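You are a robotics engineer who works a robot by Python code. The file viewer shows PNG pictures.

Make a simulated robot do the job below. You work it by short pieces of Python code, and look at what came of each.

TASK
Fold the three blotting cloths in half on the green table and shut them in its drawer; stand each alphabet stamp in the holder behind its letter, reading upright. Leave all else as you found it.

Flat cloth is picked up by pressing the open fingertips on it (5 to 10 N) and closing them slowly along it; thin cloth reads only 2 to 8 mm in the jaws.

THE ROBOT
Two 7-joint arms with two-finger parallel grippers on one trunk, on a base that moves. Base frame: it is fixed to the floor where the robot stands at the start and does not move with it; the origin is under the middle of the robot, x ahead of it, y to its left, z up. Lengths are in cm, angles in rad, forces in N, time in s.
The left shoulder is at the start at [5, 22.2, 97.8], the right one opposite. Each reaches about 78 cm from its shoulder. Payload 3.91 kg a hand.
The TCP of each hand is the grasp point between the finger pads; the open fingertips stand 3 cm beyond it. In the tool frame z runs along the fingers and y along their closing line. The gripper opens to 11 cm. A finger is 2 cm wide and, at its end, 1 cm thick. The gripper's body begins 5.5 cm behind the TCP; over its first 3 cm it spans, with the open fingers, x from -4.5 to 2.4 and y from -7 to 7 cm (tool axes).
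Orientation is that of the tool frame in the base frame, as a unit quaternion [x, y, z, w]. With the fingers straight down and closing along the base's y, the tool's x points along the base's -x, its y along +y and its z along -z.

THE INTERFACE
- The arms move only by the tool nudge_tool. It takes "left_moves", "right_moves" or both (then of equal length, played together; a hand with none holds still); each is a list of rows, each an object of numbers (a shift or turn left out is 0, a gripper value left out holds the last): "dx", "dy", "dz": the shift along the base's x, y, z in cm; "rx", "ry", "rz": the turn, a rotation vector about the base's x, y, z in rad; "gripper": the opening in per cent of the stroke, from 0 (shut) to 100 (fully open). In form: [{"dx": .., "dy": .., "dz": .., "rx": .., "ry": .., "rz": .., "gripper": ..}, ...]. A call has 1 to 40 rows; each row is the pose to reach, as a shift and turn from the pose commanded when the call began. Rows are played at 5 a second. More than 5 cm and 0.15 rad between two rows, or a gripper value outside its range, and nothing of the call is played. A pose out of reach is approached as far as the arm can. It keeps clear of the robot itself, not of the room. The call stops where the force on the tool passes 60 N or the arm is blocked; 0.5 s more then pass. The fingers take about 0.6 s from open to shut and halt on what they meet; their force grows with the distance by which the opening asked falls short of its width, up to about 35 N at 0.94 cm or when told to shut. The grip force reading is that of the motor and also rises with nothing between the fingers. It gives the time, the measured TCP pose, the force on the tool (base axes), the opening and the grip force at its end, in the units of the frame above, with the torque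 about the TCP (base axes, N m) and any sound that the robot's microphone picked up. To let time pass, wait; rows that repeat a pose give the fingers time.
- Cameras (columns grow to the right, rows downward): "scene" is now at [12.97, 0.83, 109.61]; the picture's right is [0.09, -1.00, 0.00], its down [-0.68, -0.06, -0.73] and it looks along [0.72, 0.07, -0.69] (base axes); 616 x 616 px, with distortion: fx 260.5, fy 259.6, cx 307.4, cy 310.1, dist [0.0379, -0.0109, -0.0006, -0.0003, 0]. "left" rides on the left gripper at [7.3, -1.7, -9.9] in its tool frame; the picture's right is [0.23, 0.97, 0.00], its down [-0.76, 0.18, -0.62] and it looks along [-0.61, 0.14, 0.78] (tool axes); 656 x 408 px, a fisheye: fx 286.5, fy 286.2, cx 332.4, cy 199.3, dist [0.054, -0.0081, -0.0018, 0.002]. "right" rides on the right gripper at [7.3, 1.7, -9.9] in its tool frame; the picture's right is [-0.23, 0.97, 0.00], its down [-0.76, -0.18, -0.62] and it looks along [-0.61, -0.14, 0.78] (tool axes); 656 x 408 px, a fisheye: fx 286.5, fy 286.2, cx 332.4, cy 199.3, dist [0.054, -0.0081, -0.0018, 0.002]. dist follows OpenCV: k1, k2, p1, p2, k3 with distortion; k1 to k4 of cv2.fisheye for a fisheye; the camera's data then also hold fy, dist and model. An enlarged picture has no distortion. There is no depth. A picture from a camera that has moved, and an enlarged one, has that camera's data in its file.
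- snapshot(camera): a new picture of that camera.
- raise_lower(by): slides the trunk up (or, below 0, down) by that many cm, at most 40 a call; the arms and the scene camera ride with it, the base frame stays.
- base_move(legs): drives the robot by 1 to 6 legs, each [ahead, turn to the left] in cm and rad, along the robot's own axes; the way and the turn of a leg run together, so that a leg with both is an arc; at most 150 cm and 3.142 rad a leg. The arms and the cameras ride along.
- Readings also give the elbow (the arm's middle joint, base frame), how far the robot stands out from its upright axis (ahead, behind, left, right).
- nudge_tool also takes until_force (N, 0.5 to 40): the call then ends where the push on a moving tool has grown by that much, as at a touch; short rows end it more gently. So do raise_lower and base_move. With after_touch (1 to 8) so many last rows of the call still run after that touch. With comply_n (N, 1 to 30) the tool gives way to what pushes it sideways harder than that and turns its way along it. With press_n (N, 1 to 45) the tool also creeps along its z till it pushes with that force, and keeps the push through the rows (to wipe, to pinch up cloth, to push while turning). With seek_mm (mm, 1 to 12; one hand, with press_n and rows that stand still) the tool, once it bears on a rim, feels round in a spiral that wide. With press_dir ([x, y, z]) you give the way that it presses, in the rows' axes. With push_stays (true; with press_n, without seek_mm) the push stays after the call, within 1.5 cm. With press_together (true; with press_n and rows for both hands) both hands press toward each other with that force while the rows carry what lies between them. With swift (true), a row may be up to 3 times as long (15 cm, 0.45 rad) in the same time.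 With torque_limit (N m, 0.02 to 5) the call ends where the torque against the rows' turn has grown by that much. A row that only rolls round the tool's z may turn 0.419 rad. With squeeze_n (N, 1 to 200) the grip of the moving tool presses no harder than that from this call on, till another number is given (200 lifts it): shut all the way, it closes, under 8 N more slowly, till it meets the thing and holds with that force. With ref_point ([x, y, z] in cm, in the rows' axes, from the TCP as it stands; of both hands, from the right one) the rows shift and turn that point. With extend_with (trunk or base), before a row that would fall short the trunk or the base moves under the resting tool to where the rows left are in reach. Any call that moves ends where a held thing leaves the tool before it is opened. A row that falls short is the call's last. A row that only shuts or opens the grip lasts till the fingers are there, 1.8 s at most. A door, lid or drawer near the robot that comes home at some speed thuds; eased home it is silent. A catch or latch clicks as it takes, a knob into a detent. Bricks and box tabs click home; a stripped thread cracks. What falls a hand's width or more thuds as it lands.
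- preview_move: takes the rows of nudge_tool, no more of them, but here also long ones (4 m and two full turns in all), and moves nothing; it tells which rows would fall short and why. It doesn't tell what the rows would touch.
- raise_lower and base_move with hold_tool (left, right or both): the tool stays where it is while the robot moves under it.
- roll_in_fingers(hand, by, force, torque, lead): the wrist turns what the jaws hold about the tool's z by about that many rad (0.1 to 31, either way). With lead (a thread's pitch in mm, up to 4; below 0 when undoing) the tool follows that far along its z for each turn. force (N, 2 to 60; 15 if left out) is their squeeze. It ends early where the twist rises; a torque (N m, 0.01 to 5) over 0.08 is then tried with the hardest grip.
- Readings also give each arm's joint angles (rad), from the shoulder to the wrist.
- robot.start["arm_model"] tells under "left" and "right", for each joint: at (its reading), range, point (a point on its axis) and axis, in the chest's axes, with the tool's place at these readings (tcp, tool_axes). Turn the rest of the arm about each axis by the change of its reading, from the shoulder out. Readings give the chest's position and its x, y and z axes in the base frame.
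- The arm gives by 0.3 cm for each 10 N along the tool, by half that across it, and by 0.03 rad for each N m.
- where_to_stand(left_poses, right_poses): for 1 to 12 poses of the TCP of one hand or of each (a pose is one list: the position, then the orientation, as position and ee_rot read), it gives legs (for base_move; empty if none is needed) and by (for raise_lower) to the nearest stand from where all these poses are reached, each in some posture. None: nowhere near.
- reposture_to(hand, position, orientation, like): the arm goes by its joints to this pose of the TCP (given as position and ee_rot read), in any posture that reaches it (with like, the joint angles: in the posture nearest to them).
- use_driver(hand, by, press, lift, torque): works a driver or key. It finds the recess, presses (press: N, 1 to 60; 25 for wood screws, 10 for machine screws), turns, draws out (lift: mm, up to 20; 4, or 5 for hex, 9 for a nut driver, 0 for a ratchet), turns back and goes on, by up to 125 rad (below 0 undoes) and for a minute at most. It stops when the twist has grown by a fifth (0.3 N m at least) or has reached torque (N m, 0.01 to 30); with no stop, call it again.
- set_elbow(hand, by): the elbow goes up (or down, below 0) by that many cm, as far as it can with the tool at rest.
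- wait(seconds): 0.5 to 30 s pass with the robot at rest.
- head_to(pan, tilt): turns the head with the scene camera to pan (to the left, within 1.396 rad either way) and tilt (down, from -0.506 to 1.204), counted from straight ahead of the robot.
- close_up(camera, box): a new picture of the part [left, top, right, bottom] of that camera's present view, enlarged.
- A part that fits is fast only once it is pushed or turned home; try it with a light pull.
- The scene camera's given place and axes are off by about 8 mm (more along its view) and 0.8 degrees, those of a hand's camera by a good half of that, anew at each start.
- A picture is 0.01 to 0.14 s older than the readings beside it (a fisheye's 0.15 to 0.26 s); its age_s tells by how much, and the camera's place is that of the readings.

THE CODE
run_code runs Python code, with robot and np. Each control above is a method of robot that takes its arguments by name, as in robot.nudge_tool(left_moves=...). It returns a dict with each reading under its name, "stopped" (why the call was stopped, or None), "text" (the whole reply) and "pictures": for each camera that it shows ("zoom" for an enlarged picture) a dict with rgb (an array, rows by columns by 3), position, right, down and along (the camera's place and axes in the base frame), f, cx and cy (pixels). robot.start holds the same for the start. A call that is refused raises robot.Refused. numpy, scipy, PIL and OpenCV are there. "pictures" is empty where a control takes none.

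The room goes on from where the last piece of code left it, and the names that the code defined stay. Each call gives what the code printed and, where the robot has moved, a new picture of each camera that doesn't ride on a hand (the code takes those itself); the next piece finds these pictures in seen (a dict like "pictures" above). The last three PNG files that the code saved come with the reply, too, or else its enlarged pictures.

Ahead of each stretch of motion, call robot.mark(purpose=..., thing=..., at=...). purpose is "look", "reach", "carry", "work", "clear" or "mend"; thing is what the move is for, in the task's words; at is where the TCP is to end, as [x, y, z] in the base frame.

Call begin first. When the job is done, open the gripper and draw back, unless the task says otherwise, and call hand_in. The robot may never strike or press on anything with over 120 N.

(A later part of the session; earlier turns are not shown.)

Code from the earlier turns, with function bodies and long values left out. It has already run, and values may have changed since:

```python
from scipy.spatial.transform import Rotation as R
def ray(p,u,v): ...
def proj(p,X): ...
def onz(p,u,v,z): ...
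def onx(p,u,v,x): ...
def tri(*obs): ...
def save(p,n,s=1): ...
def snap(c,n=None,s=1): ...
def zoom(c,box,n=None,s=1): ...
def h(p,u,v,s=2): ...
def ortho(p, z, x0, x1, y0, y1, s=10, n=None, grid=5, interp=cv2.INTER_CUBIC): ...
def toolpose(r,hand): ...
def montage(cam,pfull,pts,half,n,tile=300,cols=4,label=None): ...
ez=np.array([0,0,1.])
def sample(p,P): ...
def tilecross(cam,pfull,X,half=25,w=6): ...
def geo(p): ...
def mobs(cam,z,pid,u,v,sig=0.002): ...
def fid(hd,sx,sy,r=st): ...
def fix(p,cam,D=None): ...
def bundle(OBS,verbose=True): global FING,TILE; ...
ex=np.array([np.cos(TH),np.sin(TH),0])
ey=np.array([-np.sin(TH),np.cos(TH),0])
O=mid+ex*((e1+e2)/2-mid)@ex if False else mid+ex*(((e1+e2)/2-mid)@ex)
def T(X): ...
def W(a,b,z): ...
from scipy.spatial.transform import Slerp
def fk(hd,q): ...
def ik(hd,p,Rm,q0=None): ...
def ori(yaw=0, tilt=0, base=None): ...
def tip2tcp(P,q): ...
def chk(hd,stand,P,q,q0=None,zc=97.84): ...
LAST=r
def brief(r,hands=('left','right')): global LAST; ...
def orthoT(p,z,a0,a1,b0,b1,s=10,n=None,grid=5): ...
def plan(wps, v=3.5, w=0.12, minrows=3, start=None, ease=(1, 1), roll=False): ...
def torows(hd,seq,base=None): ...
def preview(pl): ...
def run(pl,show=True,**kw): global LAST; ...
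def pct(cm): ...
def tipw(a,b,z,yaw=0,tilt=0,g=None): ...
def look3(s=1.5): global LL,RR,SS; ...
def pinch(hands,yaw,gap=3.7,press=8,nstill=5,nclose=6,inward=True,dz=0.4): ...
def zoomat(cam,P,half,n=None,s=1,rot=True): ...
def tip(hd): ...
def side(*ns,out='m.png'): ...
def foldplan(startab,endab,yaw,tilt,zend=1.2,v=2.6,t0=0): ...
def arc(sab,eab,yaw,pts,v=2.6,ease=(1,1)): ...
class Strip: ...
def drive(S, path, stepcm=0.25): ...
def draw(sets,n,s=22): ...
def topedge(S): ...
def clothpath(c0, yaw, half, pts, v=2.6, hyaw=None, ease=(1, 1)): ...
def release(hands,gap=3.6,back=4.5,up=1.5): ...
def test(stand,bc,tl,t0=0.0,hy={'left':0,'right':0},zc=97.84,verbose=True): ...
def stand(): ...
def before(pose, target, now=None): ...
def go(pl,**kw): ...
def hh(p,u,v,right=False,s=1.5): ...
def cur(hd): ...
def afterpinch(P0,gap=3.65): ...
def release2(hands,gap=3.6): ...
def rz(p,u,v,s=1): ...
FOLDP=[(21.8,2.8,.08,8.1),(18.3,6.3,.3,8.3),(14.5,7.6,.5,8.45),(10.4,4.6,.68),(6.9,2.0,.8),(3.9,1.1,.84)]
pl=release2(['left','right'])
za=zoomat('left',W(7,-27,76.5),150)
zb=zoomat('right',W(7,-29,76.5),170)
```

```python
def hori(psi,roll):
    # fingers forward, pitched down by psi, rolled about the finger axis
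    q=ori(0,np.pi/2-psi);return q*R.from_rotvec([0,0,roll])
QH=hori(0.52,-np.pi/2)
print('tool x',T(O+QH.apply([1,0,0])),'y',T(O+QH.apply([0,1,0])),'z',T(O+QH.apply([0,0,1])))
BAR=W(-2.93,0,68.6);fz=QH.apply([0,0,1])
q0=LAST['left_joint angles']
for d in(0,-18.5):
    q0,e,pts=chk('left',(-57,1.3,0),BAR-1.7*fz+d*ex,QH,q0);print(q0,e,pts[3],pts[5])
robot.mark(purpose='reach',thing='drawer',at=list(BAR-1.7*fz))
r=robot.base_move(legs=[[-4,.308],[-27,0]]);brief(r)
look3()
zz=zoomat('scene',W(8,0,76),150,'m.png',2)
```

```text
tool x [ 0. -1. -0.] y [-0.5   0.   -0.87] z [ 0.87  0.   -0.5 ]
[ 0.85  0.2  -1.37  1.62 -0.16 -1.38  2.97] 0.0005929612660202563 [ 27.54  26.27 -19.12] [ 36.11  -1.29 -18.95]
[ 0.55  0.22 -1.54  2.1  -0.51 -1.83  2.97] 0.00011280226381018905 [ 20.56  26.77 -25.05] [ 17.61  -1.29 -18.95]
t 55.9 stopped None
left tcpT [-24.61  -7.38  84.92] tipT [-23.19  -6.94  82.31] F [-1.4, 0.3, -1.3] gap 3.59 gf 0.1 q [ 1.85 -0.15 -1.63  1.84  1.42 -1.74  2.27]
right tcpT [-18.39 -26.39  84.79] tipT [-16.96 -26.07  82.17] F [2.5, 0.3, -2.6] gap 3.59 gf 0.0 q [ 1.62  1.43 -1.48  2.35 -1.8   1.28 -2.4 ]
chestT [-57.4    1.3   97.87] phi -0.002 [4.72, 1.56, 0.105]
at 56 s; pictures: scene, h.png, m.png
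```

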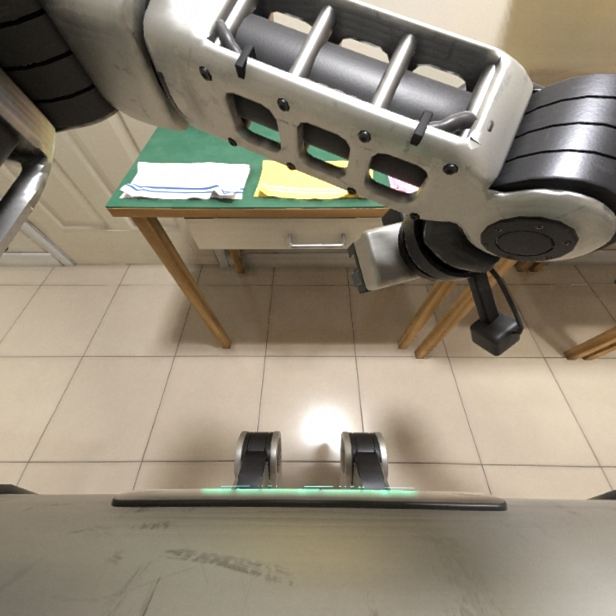

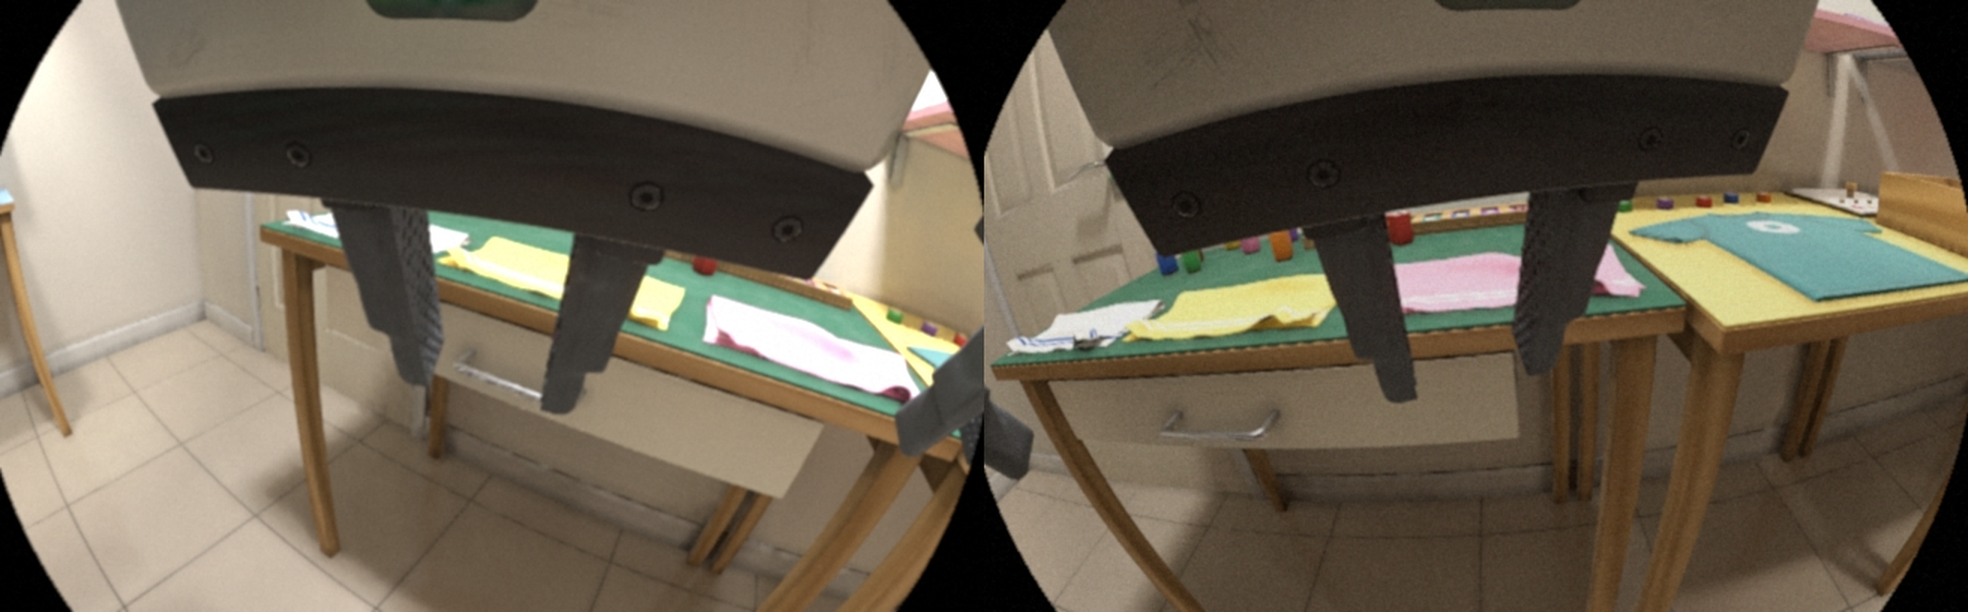

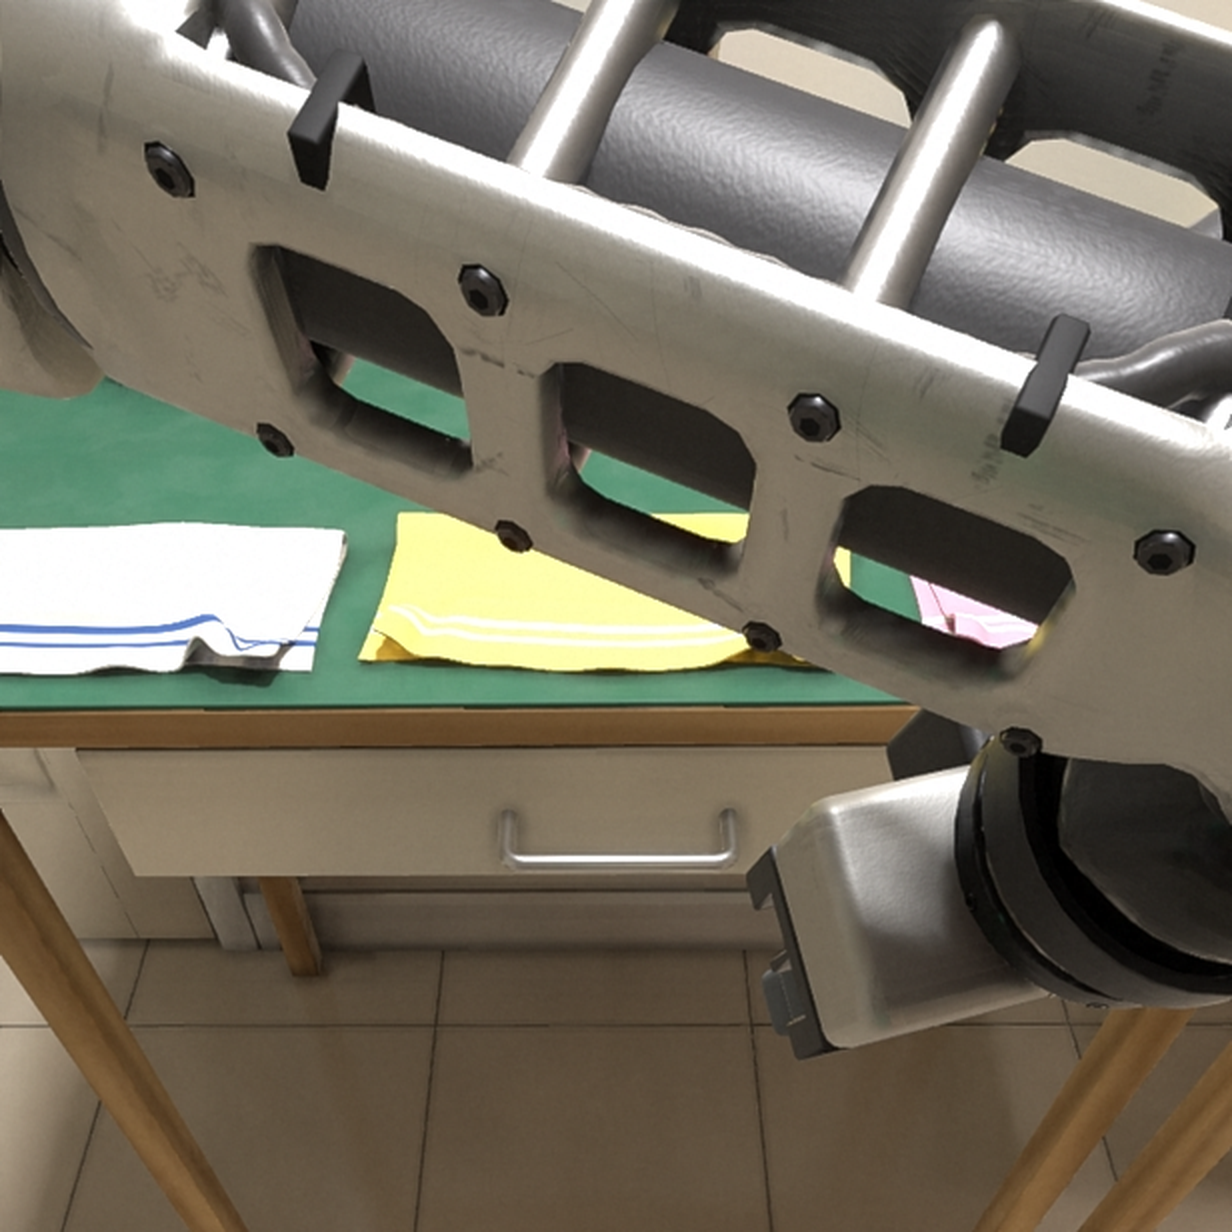

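```python
print('bar',T(onz(*h(zz,620,859),68.6)))
QH=hori(0.52,np.pi/2);fz=QH.apply([0,0,1]);GP=BAR-1.7*fz
q0=LAST['left_joint angles']
for d in(0,-18.5):
    q0,e,pts=chk('left',stand(),GP+d*ex,QH,q0);print(q0,e,pts[3],pts[5])
pl=plan({'left':[(GP-7*fz,QH,pct(3.3)),(GP-3.5*fz,QH,None)]},w=.14)
print(len(pl['left']))
r=go(pl);look3()
zoomat('left',BAR,110,'m.png',1.3)
```

```text
bar [-2.82 -0.05 68.6 ]
[ 1.79 -0.2  -2.54  1.6   0.6  -1.11  0.91] 0.000252670815984543 [33.59 15.08  4.69] [ 36.51  -1.22 -18.95]
[ 1.75 -0.37 -2.42  2.09  0.69 -1.66  1.21] 0.0001305022531838703 [32.08 10.19  3.51] [ 18.01  -1.26 -18.95]
17
t 59.8 stopped None
left tcpT [-7.5   0.03 71.1 ] tipT [-4.89  0.01 69.61] F [-0.1, 1.2, -2.0] gap 3.3 gf 0.1 q [ 1.67 -0.   -2.28  1.75  0.47 -1.34  0.7 ]
chestT [-57.43   1.28  97.83] phi -0.002 [4.6, 1.51, 0.099]
at 60 s; pictures: scene, h.png, m.png
```

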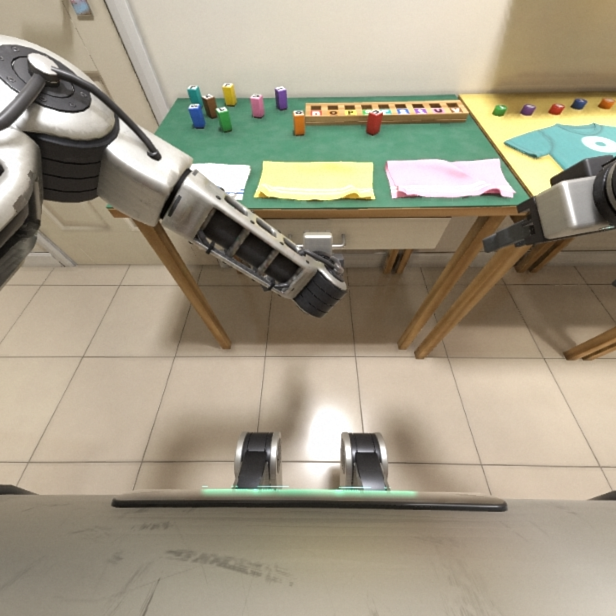

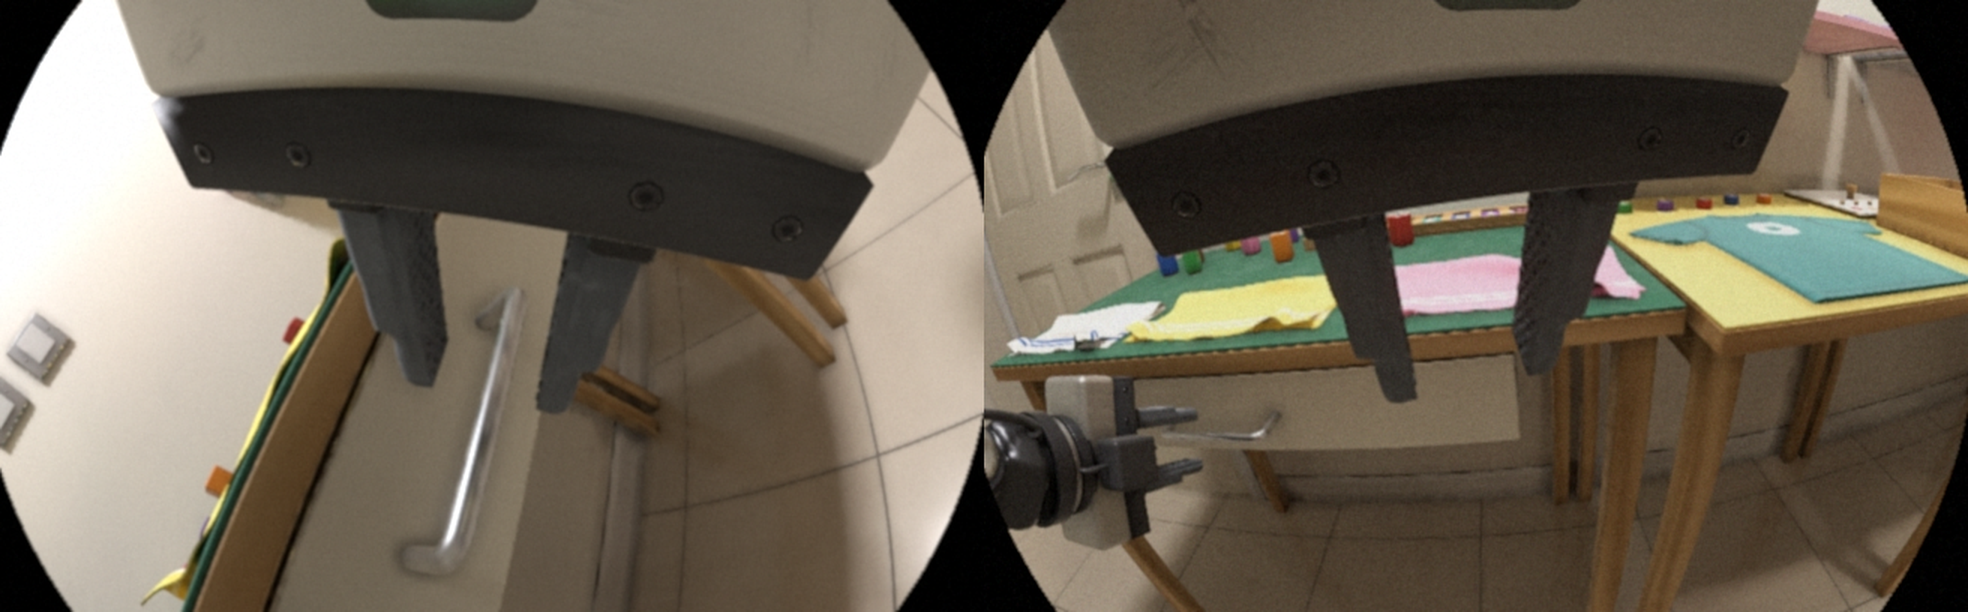

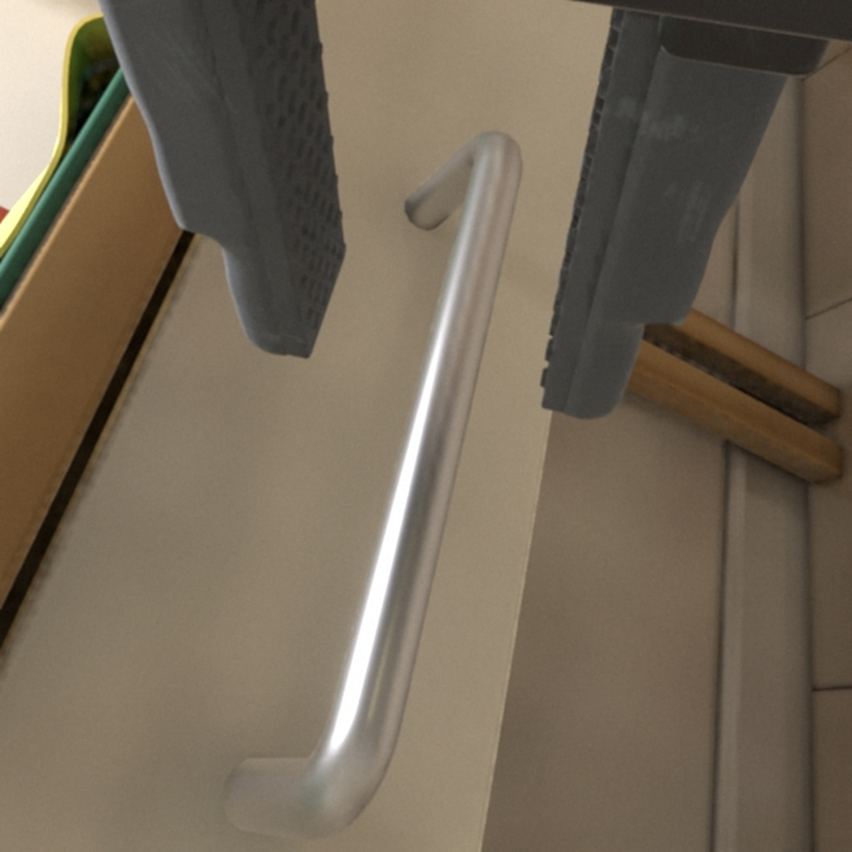

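```python
G2=GP+.1*fz
pl={'left':[(GP-2.2*fz,QH,pct(3.3)),(GP-.7*fz,QH,pct(3.3)),(G2,QH,pct(3.0)),(G2,QH,0)]}
r=go(pl)
p,q=cur('left')
pl=plan({'left':[(p-19*ex,q,0)]},v=2.0)
print(preview(pl))
robot.mark(purpose='work',thing='drawer',at=list(pl['left'][-1][0]))
r=go(pl,comply_n=10);look3()
zz=zoomat('scene',W(-8,0,68),170,'m.png',2)
```

```text
t 61.7 stopped None
left tcpT [-4.39 -0.   69.39] tipT [-1.79  0.   67.9 ] F [-6.6, 1.6, -1.9] gap 0.97 gf 34.3 q [ 1.57  0.03 -2.22  1.61  0.41 -1.27  0.59]
chestT [-57.45   1.3   97.47] phi -0.002 [4.59, 1.51, 0.101]
every row is in reach
t 64.5 stopped None
left tcpT [-23.07   0.    69.38] tipT [-20.46   0.01  67.89] F [3.9, 0.1, -6.1] gap 0.97 gf 35.1 q [ 1.42 -0.07 -2.21  2.1   0.36 -1.91  0.8 ]
chestT [-57.41   1.3   97.48] phi -0.002 [4.6, 1.51, 0.101]
at 65 s; pictures: scene, h.png, m.png
```

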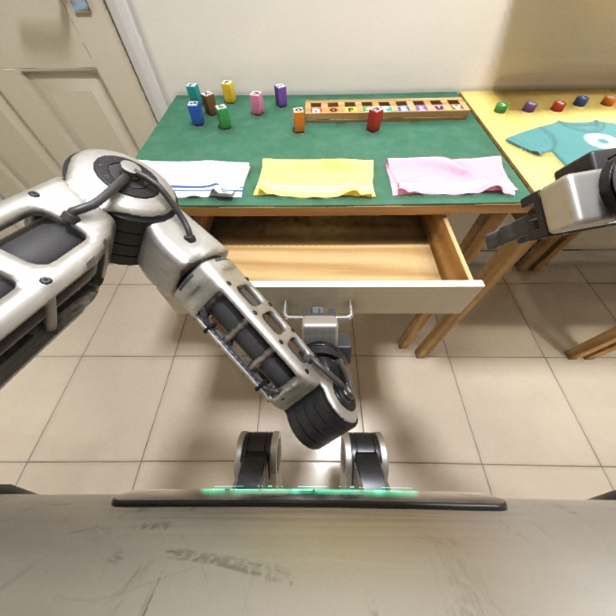

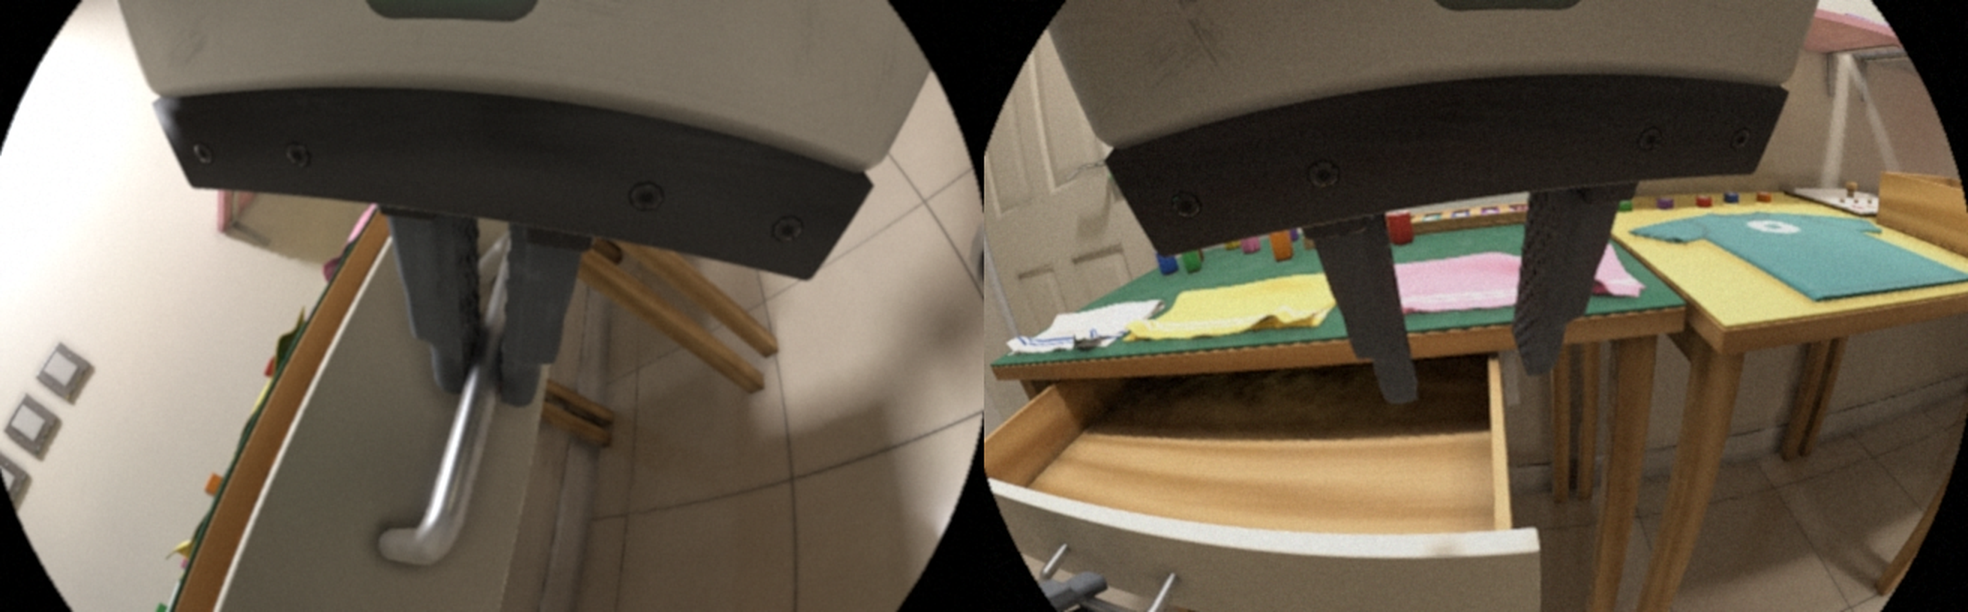

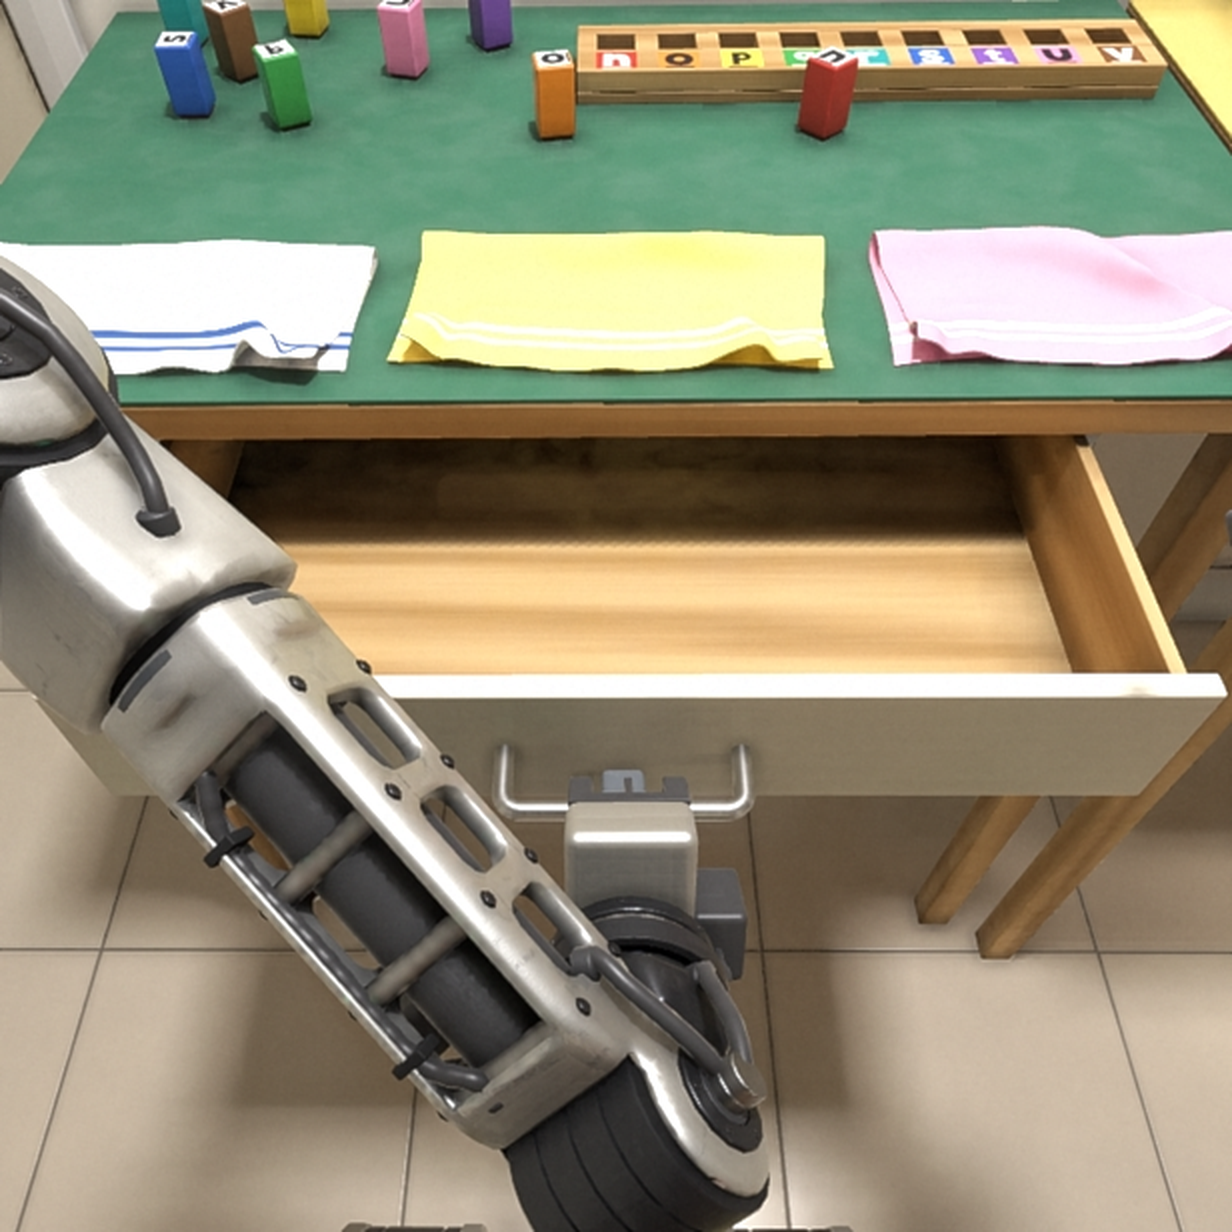

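```python
X,e=tri(h(zz,1216,674),hh(RR,1536,530,True));print('front top inner right',T(X),e)
X,e=tri(h(zz,1227,697),hh(RR,1539,551,True));print('front top outer right',T(X),e)
def onb(p,u,v,b):
    o,d=ray(p,u,v);return o+d*(b-(o-O)@ey)/(d@ey)
def ona(p,u,v,a):
    o,d=ray(p,u,v);return o+d*(a-(o-O)@ex)/(d@ex)
for z in(71.5,72,72.5): print('wall top inner',T(onz(*h(zz,1170,672),z)),T(onz(*h(zz,1076,445),z)),T(onz(*hh(RR,1493,480,True),z)))
for z in(64.6,65,65.5): print('floor',T(onz(*h(zz,1071,672),z)),T(onz(*h(zz,1030,545),z)),T(onz(*h(zz,232,490),z)),T(onz(*hh(RR,1055,460,True),z)))
for n,u,v in(('wR',375,249),('wM',200,240),('yL',424,232),('yR',823,236),('pL',875,232),('pM',1050,227),('pM2',1110,237),('pM3',1200,234)):
    print(n,T(onz(*h(zz,u,v),77.0)))
```

```text
front top inner right [-16.66 -28.24  72.61] [0.09, 0.09]
front top outer right [-18.01 -28.25  72.67] [0.03, 0.03]
wall top inner [-15.51 -26.99  71.5 ] [  1.72 -27.    71.5 ] [-12.07 -26.25  71.5 ]
wall top inner [-15.91 -26.61  72.  ] [  1.07 -26.62  72.  ] [-12.56 -26.28  72.  ]
wall top inner [-16.32 -26.23  72.5 ] [  0.43 -26.24  72.5 ] [-13.06 -26.31  72.5 ]
floor [ -9.85 -26.48  64.6 ] [  0.68 -26.64  64.6 ] [ 6.35 26.36 64.6 ] [-4.77 26.76 64.6 ]
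floor [-10.18 -26.23  65.  ] [  0.26 -26.39  65.  ] [ 5.88 26.13 65.  ] [-5.17 25.89 65.  ]
floor [-10.59 -25.91  65.5 ] [ -0.27 -26.07  65.5 ] [ 5.28 25.84 65.5 ] [-5.68 24.8  65.5 ]
wR [13.58 14.97 77.  ]
wM [14.81 26.09 77.  ]
yL [15.51 12.13 77.  ]
yR [ 14.61 -12.66  77.  ]
pL [ 15.02 -15.92  77.  ]
pM [ 15.41 -26.78  77.  ]
pM2 [ 14.19 -30.12  77.  ]
pM3 [ 14.44 -35.67  77.  ]
at 65 s; pictures: none, as the robot has not moved
```

```python
p,q=cur('left')
pl={'left':[(p-1.1*ex,q,0),(p-2.2*ex,q,0),(p-2.2*ex,q,pct(3.3)),(p-2.2*ex-1.2*fz,q,pct(3.3)),(p-2.2*ex-2.6*fz,q,pct(3.3))]}
print(preview(pl))
pl={'left':[(p,q,pct(3.3)),(p-1.2*fz,q,pct(3.3)),(p-2.6*fz,q,pct(3.3))]}
print(preview(pl))
def test2(sd,bc,bd,hy,a0=13.6,zc=97.6):
    for hd,sg in(('left',1),('right',-1)):
        q0=None
        for a,b,z,t in((a0,bc+sg*8.5,76.3,0),(a0,bc+sg*7,76.3,0),(0,(bc+bd)/2+sg*7.5,89,.1),(-14.5,bd+sg*7.5,77,.1),(-5.3,bd+sg*7.5,65.6,.1)):
            q=ori(hy[hd],t);q0,e,pts=chk(hd,sd,tip2tcp(W(a,b,z),q),q,q0,zc);print(hd,a,q0,round(e,2),'elbow',pts[3],'wrist',pts[5])
test2((-40,0,-.3),-27.8,-13,{'left':0,'right':-.1})
```

```text
left hand would fall short: row 5 (row 5: the arm would meet the robot's body; short by 0.4 cm and 0.0 rad; the last pose is in reach with the trunk moved by -5.0 cm; with extend_with the robot looks for a place from which the rows are in reach)
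every row is in reach
left 13.6 [ 1.61 -0.18 -1.64  0.54  1.66 -1.56  1.02] 0.0 elbow [33.89 14.84  0.85] wrist [56.9  -2.59  0.7 ]
left 13.6 [ 1.6  -0.33 -1.64  0.27  1.66 -1.57  0.9 ] 0.0 elbow [32.51 10.67  0.52] wrist [57.35 -4.03  0.7 ]
left 0 [ 1.89  0.21 -1.52  1.58  1.79 -1.7   1.68] 0.0 elbow [32.98 26.6   9.38] wrist [39.93 -1.15 13.29]
left -14.5 [ 1.73  0.28 -1.64  2.29  1.59 -1.52  2.3 ] 0.0 elbow [33.82 28.56  4.39] wrist [23.89  1.64  1.29]
left -5.3 [ 1.54  0.39 -1.9   2.02  1.3  -1.32  1.99] 0.0 elbow [33.18 31.9  -1.49] wrist [ 32.68   4.36 -10.11]
right 13.6 [ 1.58  0.24 -1.57  0.61 -1.57  1.58 -2.97] 0.0 elbow [ 34.37 -27.42   0.37] wrist [ 61.93 -18.84   0.7 ]
right 13.6 [ 1.58  0.24 -1.57  0.66 -1.57  1.58 -2.92] 0.0 elbow [ 34.39 -27.33   0.37] wrist [ 61.49 -17.41   0.7 ]
right 0 [ 1.81  0.65 -1.45  1.68 -1.42  1.74 -2.29] 0.0 elbow [ 29.08 -38.73   6.14] wrist [ 44.3  -15.27  13.29]
right -14.5 [ 1.61  0.76 -1.55  2.39 -1.62  1.57 -1.72] 0.0 elbow [ 27.87 -41.35   0.93] wrist [ 28.26 -12.49   1.29]
right -5.3 [ 1.41  0.6  -1.73  1.96 -1.89  1.36 -1.92] 0.0 elbow [ 30.34 -37.29  -4.55] wrist [ 37.05  -9.77 -10.11]
at 65 s; pictures: scene
```

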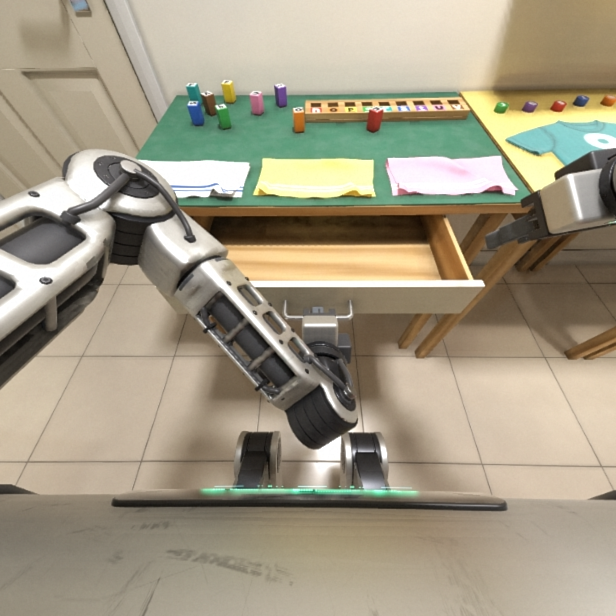

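```python
def test2(sd,bc,bd,hy,a0=13.6,zc=97.6,t0=.12):
    for hd,sg in(('left',1),('right',-1)):
        q0=None
        for a,b,z,t in((a0,bc+sg*8.5,76.3,t0),(a0,bc+sg*7,76.3,t0),(0,(bc+bd)/2+sg*7.5,89,.1),(-15,bd+sg*7.5,77,.1),(-5.3,bd+sg*7.5,65.6,.1)):
            q=ori(hy[hd],t);q0,e,pts=chk(hd,sd,tip2tcp(W(a,b,z),q),q,q0,zc);print(hd,a,q0,round(e,2),'elbow',pts[3],'wrist',pts[5])
test2((-41.5,-1.6,-.32),-27.8,-13,{'left':0,'right':-.1})
r=robot.base_move(legs=[[-2.3,0]]);brief(r,['left'])
p,q=cur('left')
tg=(-41.5,-1.6,-.32)
wl=before(tipw(9,-19.3,82.5,0,0.15,pct(3.8)),tg);wr=before(tipw(9,-36.3,82.5,-.1,0.15,pct(3.8)),tg)
print(T(wl[0]),T(wr[0]))
pl={'left':[(p,q,pct(3.3)),(p-1.2*fz,q,pct(3.3)),(p-2.6*fz+.2*ez,q,pct(3.3))]}
robot.mark(purpose='clear',thing='drawer',at=list(pl['left'][-1][0]))
r=go(pl)
p,q=cur('left');pr,qr=cur('right')
sl=Slerp([0,1],R.concatenate([q,wl[1]]));sr=Slerp([0,1],R.concatenate([qr,wr[1]]))
pl=plan({'left':[(p+6.5*ez+.3*ex,sl(.12),None),(W(-21,0,84),sl(.55),None),wl],'right':[(pr+(wr[0]-pr)*.2,sr(.2),None),(pr+(wr[0]-pr)*.6,sr(.6),None),wr]},w=.14)
print(len(pl['left']),preview(pl))
for x in pl['left']: print(T(x[0]),T(x[0]+x[1].apply([0,2.7,3])),T(x[0]+x[1].apply([0,-2.7,3])),T(x[0]+x[1].apply([0,7,-5.5])),T(x[0]+x[1].apply([0,-7,-5.5])))
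```

```text
left 13.6 [ 1.63 -0.01 -1.67  0.83  1.57 -1.49  1.17] 0.0 elbow [34.71 19.85  1.41] wrist [55.37 -0.29  0.54]
left 13.6 [ 1.62 -0.09 -1.67  0.72  1.57 -1.49  1.13] 0.0 elbow [34.46 17.67  1.23] wrist [55.84 -1.72  0.54]
left 0 [ 1.89  0.3  -1.53  1.61  1.79 -1.7   1.65] 0.0 elbow [32.53 28.99  9.3 ] wrist [40.86  1.64 13.29]
left -15 [ 1.73  0.38 -1.64  2.34  1.59 -1.52  2.28] 0.0 elbow [33.1  31.27  4.32] wrist [24.3   3.95  1.29]
left -5.3 [ 1.54  0.49 -1.9   2.05  1.28 -1.32  1.94] 0.0 elbow [32.14 34.52 -1.51] wrist [ 33.5    7.   -10.11]
right 13.6 [ 1.58  0.26 -1.57  0.75 -1.6   1.46 -2.87] 0.0 elbow [ 34.28 -27.92   0.27] wrist [ 60.65 -16.18   0.54]
right 13.6 [ 1.58  0.25 -1.57  0.78 -1.6   1.47 -2.83] 0.0 elbow [ 34.34 -27.62   0.29] wrist [ 60.18 -14.76   0.54]
right 0 [ 1.82  0.55 -1.48  1.6  -1.42  1.72 -2.3 ] 0.0 elbow [ 30.49 -36.16   6.76] wrist [ 45.52 -12.39  13.29]
right -15 [ 1.63  0.66 -1.58  2.33 -1.61  1.55 -1.7 ] 0.0 elbow [ 29.66 -38.95   1.47] wrist [ 28.95 -10.09   1.29]
right -5.3 [ 1.43  0.49 -1.75  1.88 -1.86  1.34 -1.93] 0.0 elbow [ 31.83 -34.57  -4.17] wrist [ 38.16  -7.04 -10.11]
t 65.2 stopped None
left tcpT [-25.48   0.01  69.38] tipT [-22.87   0.02  67.89] F [0.0, 0.3, -5.2] gap 0.97 gf 34.8 q [ 1.42 -0.07 -2.21  2.1   0.36 -1.91  0.8 ]
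chestT [-59.81   1.3   97.47] phi -0.002 [2.4, 1.17, 0.105]
[-6.74  0.13 85.47] [ -1.44 -15.97  85.47]
t 67.0 stopped None
left tcpT [-27.86   0.01  70.74] tipT [-25.26   0.02  69.25] F [-0.9, 0.4, -1.6] gap 3.28 gf 0.1 q [ 1.41 -0.09 -2.17  2.16  0.38 -2.    0.81]
chestT [-59.82   1.3   97.48] phi -0.002 [2.37, 1.17, 0.105]
17 every row is in reach
[-27.86   0.01  71.59] [-23.91   0.13  72.41] [-26.63  -0.02  67.75] [-29.08   0.12  80.41] [-36.13  -0.25  68.32]
[-27.79   0.01  74.14] [-23.83   0.42  74.85] [-26.64  -0.1   70.27] [-28.82   0.42  82.97] [-36.09  -0.93  71.08]
[-27.57   0.01  77.2 ] [-23.66   0.87  77.72] [-26.54  -0.26  73.3 ] [-28.35   0.93  86.02] [-35.83  -1.98  74.55]
[-27.15   0.01  78.88] [-23.34   1.32  79.18] [-26.24  -0.43  74.97] [-27.72   1.48  87.64] [-35.23  -3.05  76.73]
[-26.41   0.01  80.32] [-22.76   1.73  80.37] [-25.59  -0.62  76.42] [-26.83   2.05  88.98] [-34.17  -4.05  78.73]
[-25.41   0.01  81.54] [-21.98   2.11  81.31] [-24.67  -0.81  77.66] [-25.75   2.62  90.04] [-32.73  -4.97  80.57]
[-24.22   0.    82.53] [-21.05   2.44  82.01] [-23.52  -1.01  78.69] [-24.55   3.18  90.84] [-30.98  -5.78  82.22]
[-22.9   0.   83.3] [-20.03   2.72  82.48] [-22.23  -1.22  79.51] [-23.29   3.73  91.37] [-28.98  -6.48  83.67]
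[-21.51   0.    83.85] [-18.99   2.95  82.73] [-20.84  -1.41  80.13] [-22.03   4.25  91.66] [-26.83  -7.06  84.93]
[-20.06   0.    84.23] [-17.92   3.11  82.8 ] [-19.37  -1.6   80.59] [-20.77   4.73  91.74] [-24.53  -7.49  86.02]
[-18.36   0.01  84.57] [-16.63   3.22  82.83] [-17.63  -1.77  81.02] [-19.32   5.17  91.75] [-21.91  -7.76  87.06]
[-16.42   0.03  84.86] [-15.11   3.26  82.84] [-15.62  -1.92  81.42] [-17.7    5.57  91.71] [-19.01  -7.88  88.04]
[-14.26   0.05  85.11] [-13.39   3.25  82.81] [-13.37  -2.05  81.78] [-15.9    5.91  91.61] [-15.85  -7.84  88.93]
[-11.91   0.07  85.3 ] [-11.48   3.17  82.75] [-10.91  -2.16  82.09] [-13.96   6.18  91.44] [-12.49  -7.63  89.72]
[-9.4   0.1  85.42] [-9.39  3.03 82.65] [-8.27 -2.24 82.33] [-11.89   6.39  91.21] [-8.97 -7.28 90.39]
[-7.41  0.12 85.46] [-7.73  2.89 82.54] [-6.18 -2.28 82.47] [-10.26   6.5   90.99] [-6.25 -6.91 90.79]
[-6.74  0.13 85.47] [-7.16  2.84 82.5 ] [-5.47 -2.29 82.5 ] [-9.71  6.52 90.9 ] [-5.33 -6.78 90.9 ]
at 67 s; pictures: scene
```

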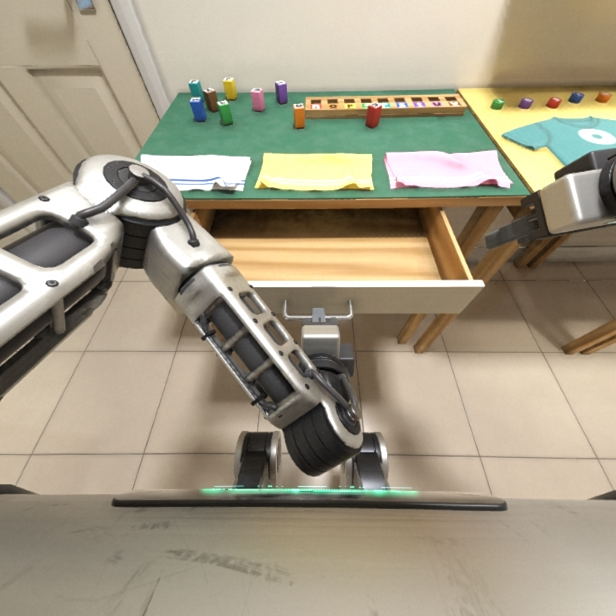

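```python
robot.mark(purpose='reach',thing='pink blotting cloth',at=list(W(13.6,-19.3,79.5)))
r=go(pl)
r=robot.base_move(legs=[[18.6,-.32]]);brief(r)
look3()
za=zoomat('left',W(10,-24,76.5),150);zb=zoomat('right',W(10,-32,76.5),170)
orthoT(za,76.9,-2,19,-44,-12,25,'t1.png',grid=2);orthoT(zb,76.9,-2,19,-44,-12,25,'t2.png',grid=2);side('t1.png','t2.png')
```

```text
t 70.9 stopped None
left tcpT [-6.78  0.13 85.47] tipT [-6.36  0.27 82.5 ] F [-1.0, 1.3, -0.2] gap 3.86 gf 0.1 q [ 1.71  0.06 -1.56  1.11  1.54 -1.63  1.37]
right tcpT [ -1.47 -15.95  85.51] tipT [ -1.03 -15.84  82.54] F [2.4, 0.4, -1.9] gap 3.59 gf 0.0 q [ 1.66  0.48 -1.49  1.15 -1.61  1.58 -2.69]
chestT [-59.83   1.31  97.39] phi -0.002 [2.37, 1.17, 0.105]
t 72.6 stopped None
left tcpT [  8.38 -19.38  85.45] tipT [  8.83 -19.37  82.48] F [-1.0, 0.5, 1.0] gap 3.86 gf 0.0 q [ 1.71  0.06 -1.56  1.11  1.54 -1.62  1.36]
right tcpT [  8.32 -36.35  85.45] tipT [  8.78 -36.39  82.48] F [3.4, -2.0, -0.4] gap 3.59 gf 0.1 q [ 1.66  0.48 -1.49  1.16 -1.61  1.58 -2.69]
chestT [-41.67  -1.62  97.39] phi -0.321 [21.03, -0.06, -0.216]
at 73 s; pictures: scene, h.png, m.png
```

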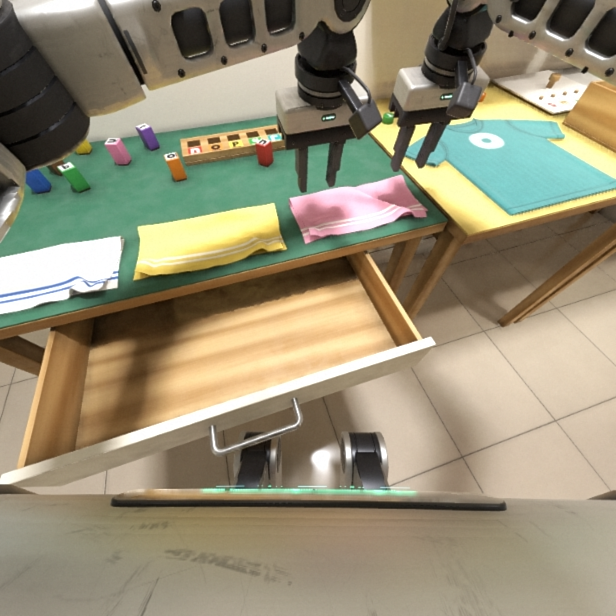

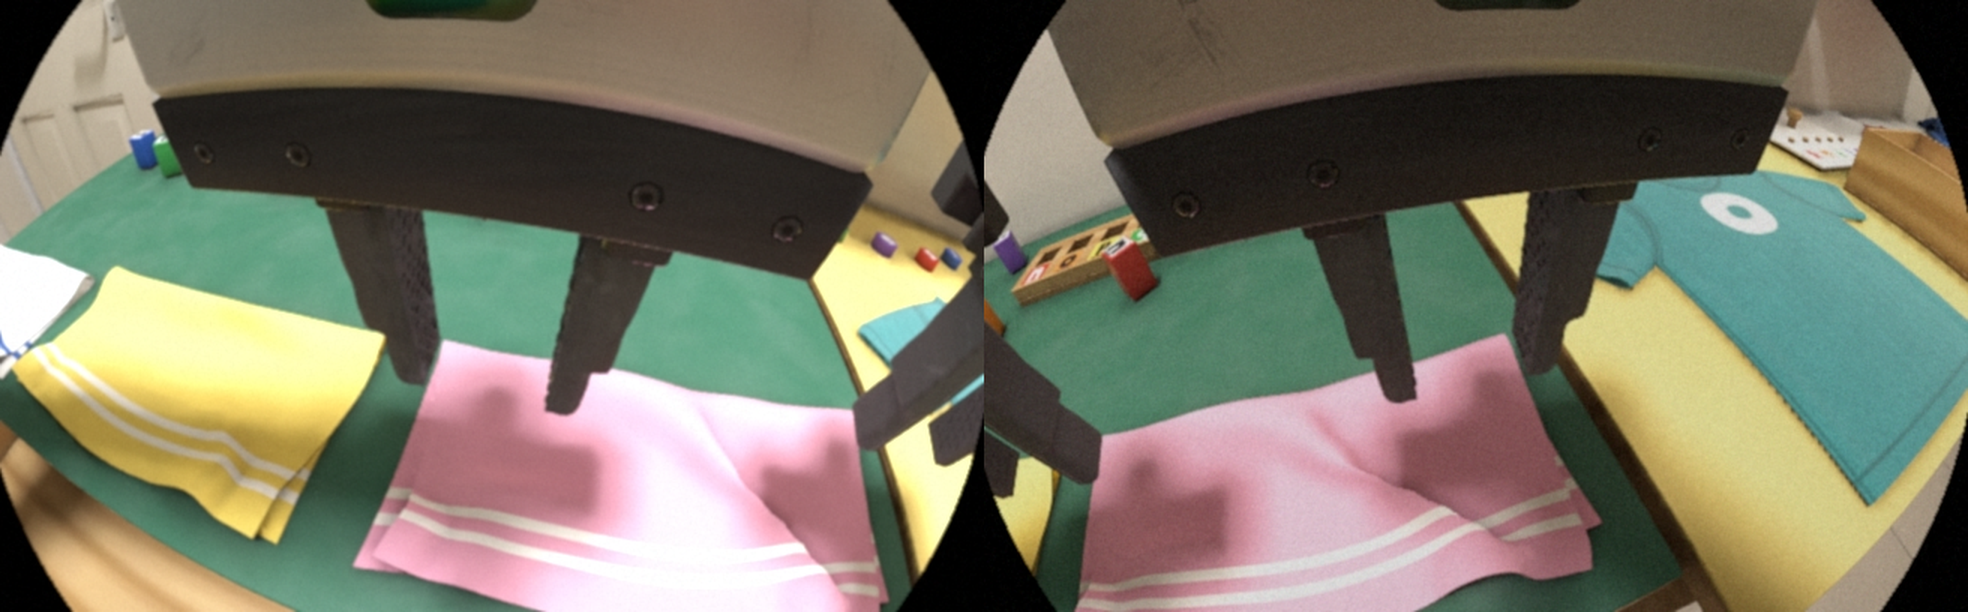

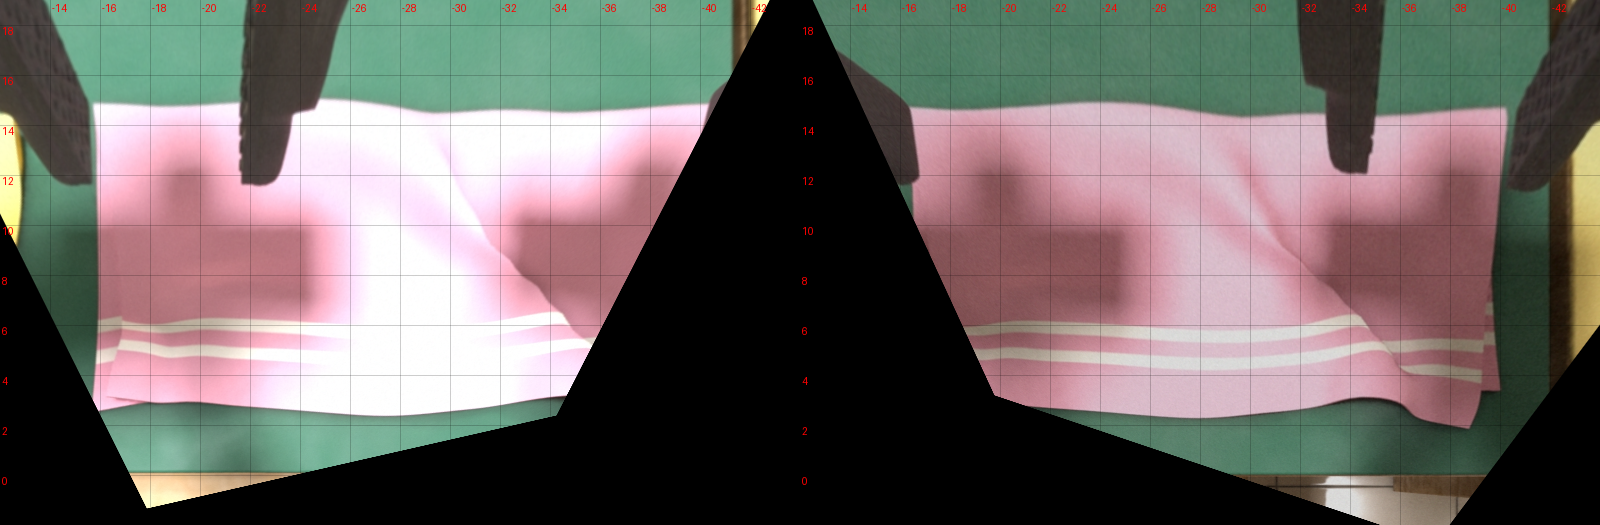

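```python
pl=plan({'left':[tipw(12.8,-18.7,79.5,0,.12,pct(3.8)),tipw(13.7,-18.7,77.0,0,.1)],'right':[tipw(12.6,-37.25,79.5,-.08,.12,pct(3.9)),tipw(13.5,-37.25,77.0,-.08,.1)]})
r=go(pl)
P0={hd:cur(hd) for hd in('left','right')}
robot.mark(purpose='work',thing='pink blotting cloth',at=list(W(13.4,-20.3,79.3)))
r=pinch(['left','right'],0,gap=3.85,nstill=4);afterpinch(P0,3.85)
look3()
zoomat('left',tip('left'),80,'t1.png');zoomat('right',tip('right'),80,'t2.png');side('t1.png','t2.png')
```

```text
t 75.1 stopped None
left tcpT [ 13.35 -18.68  80.02] tipT [ 13.65 -18.68  77.03] F [2.0, 1.3, 1.1] gap 3.57 gf 0.0 q [ 1.6   0.01 -1.57  0.83  1.5  -1.55  1.15]
right tcpT [ 13.28 -37.26  80.04] tipT [ 13.58 -37.29  77.06] F [2.5, -0.8, -0.8] gap 3.91 gf 0.1 q [ 1.58  0.23 -1.52  0.65 -1.62  1.51 -2.96]
chestT [-41.61  -1.61  97.39] phi -0.322 [20.81, -0.05, -0.218]
t 77.9 stopped None
left tcpT [ 13.45 -20.23  79.28] tipT [ 13.75 -20.22  76.3 ] F [0.5, 5.9, 7.2] gap 0.19 gf 35.1 q [ 1.58 -0.08 -1.57  0.69  1.49 -1.54  1.1 ]
right tcpT [ 13.41 -35.94  79.19] tipT [ 13.71 -36.    76.21] F [3.2, -7.7, 9.0] gap 0.63 gf 10.0 q [ 1.57  0.21 -1.53  0.66 -1.64  1.5  -2.92]
chestT [-41.73  -1.57  97.4 ] phi -0.322 [20.81, -0.05, -0.218]
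at 78 s; pictures: scene, h.png, m.png
```

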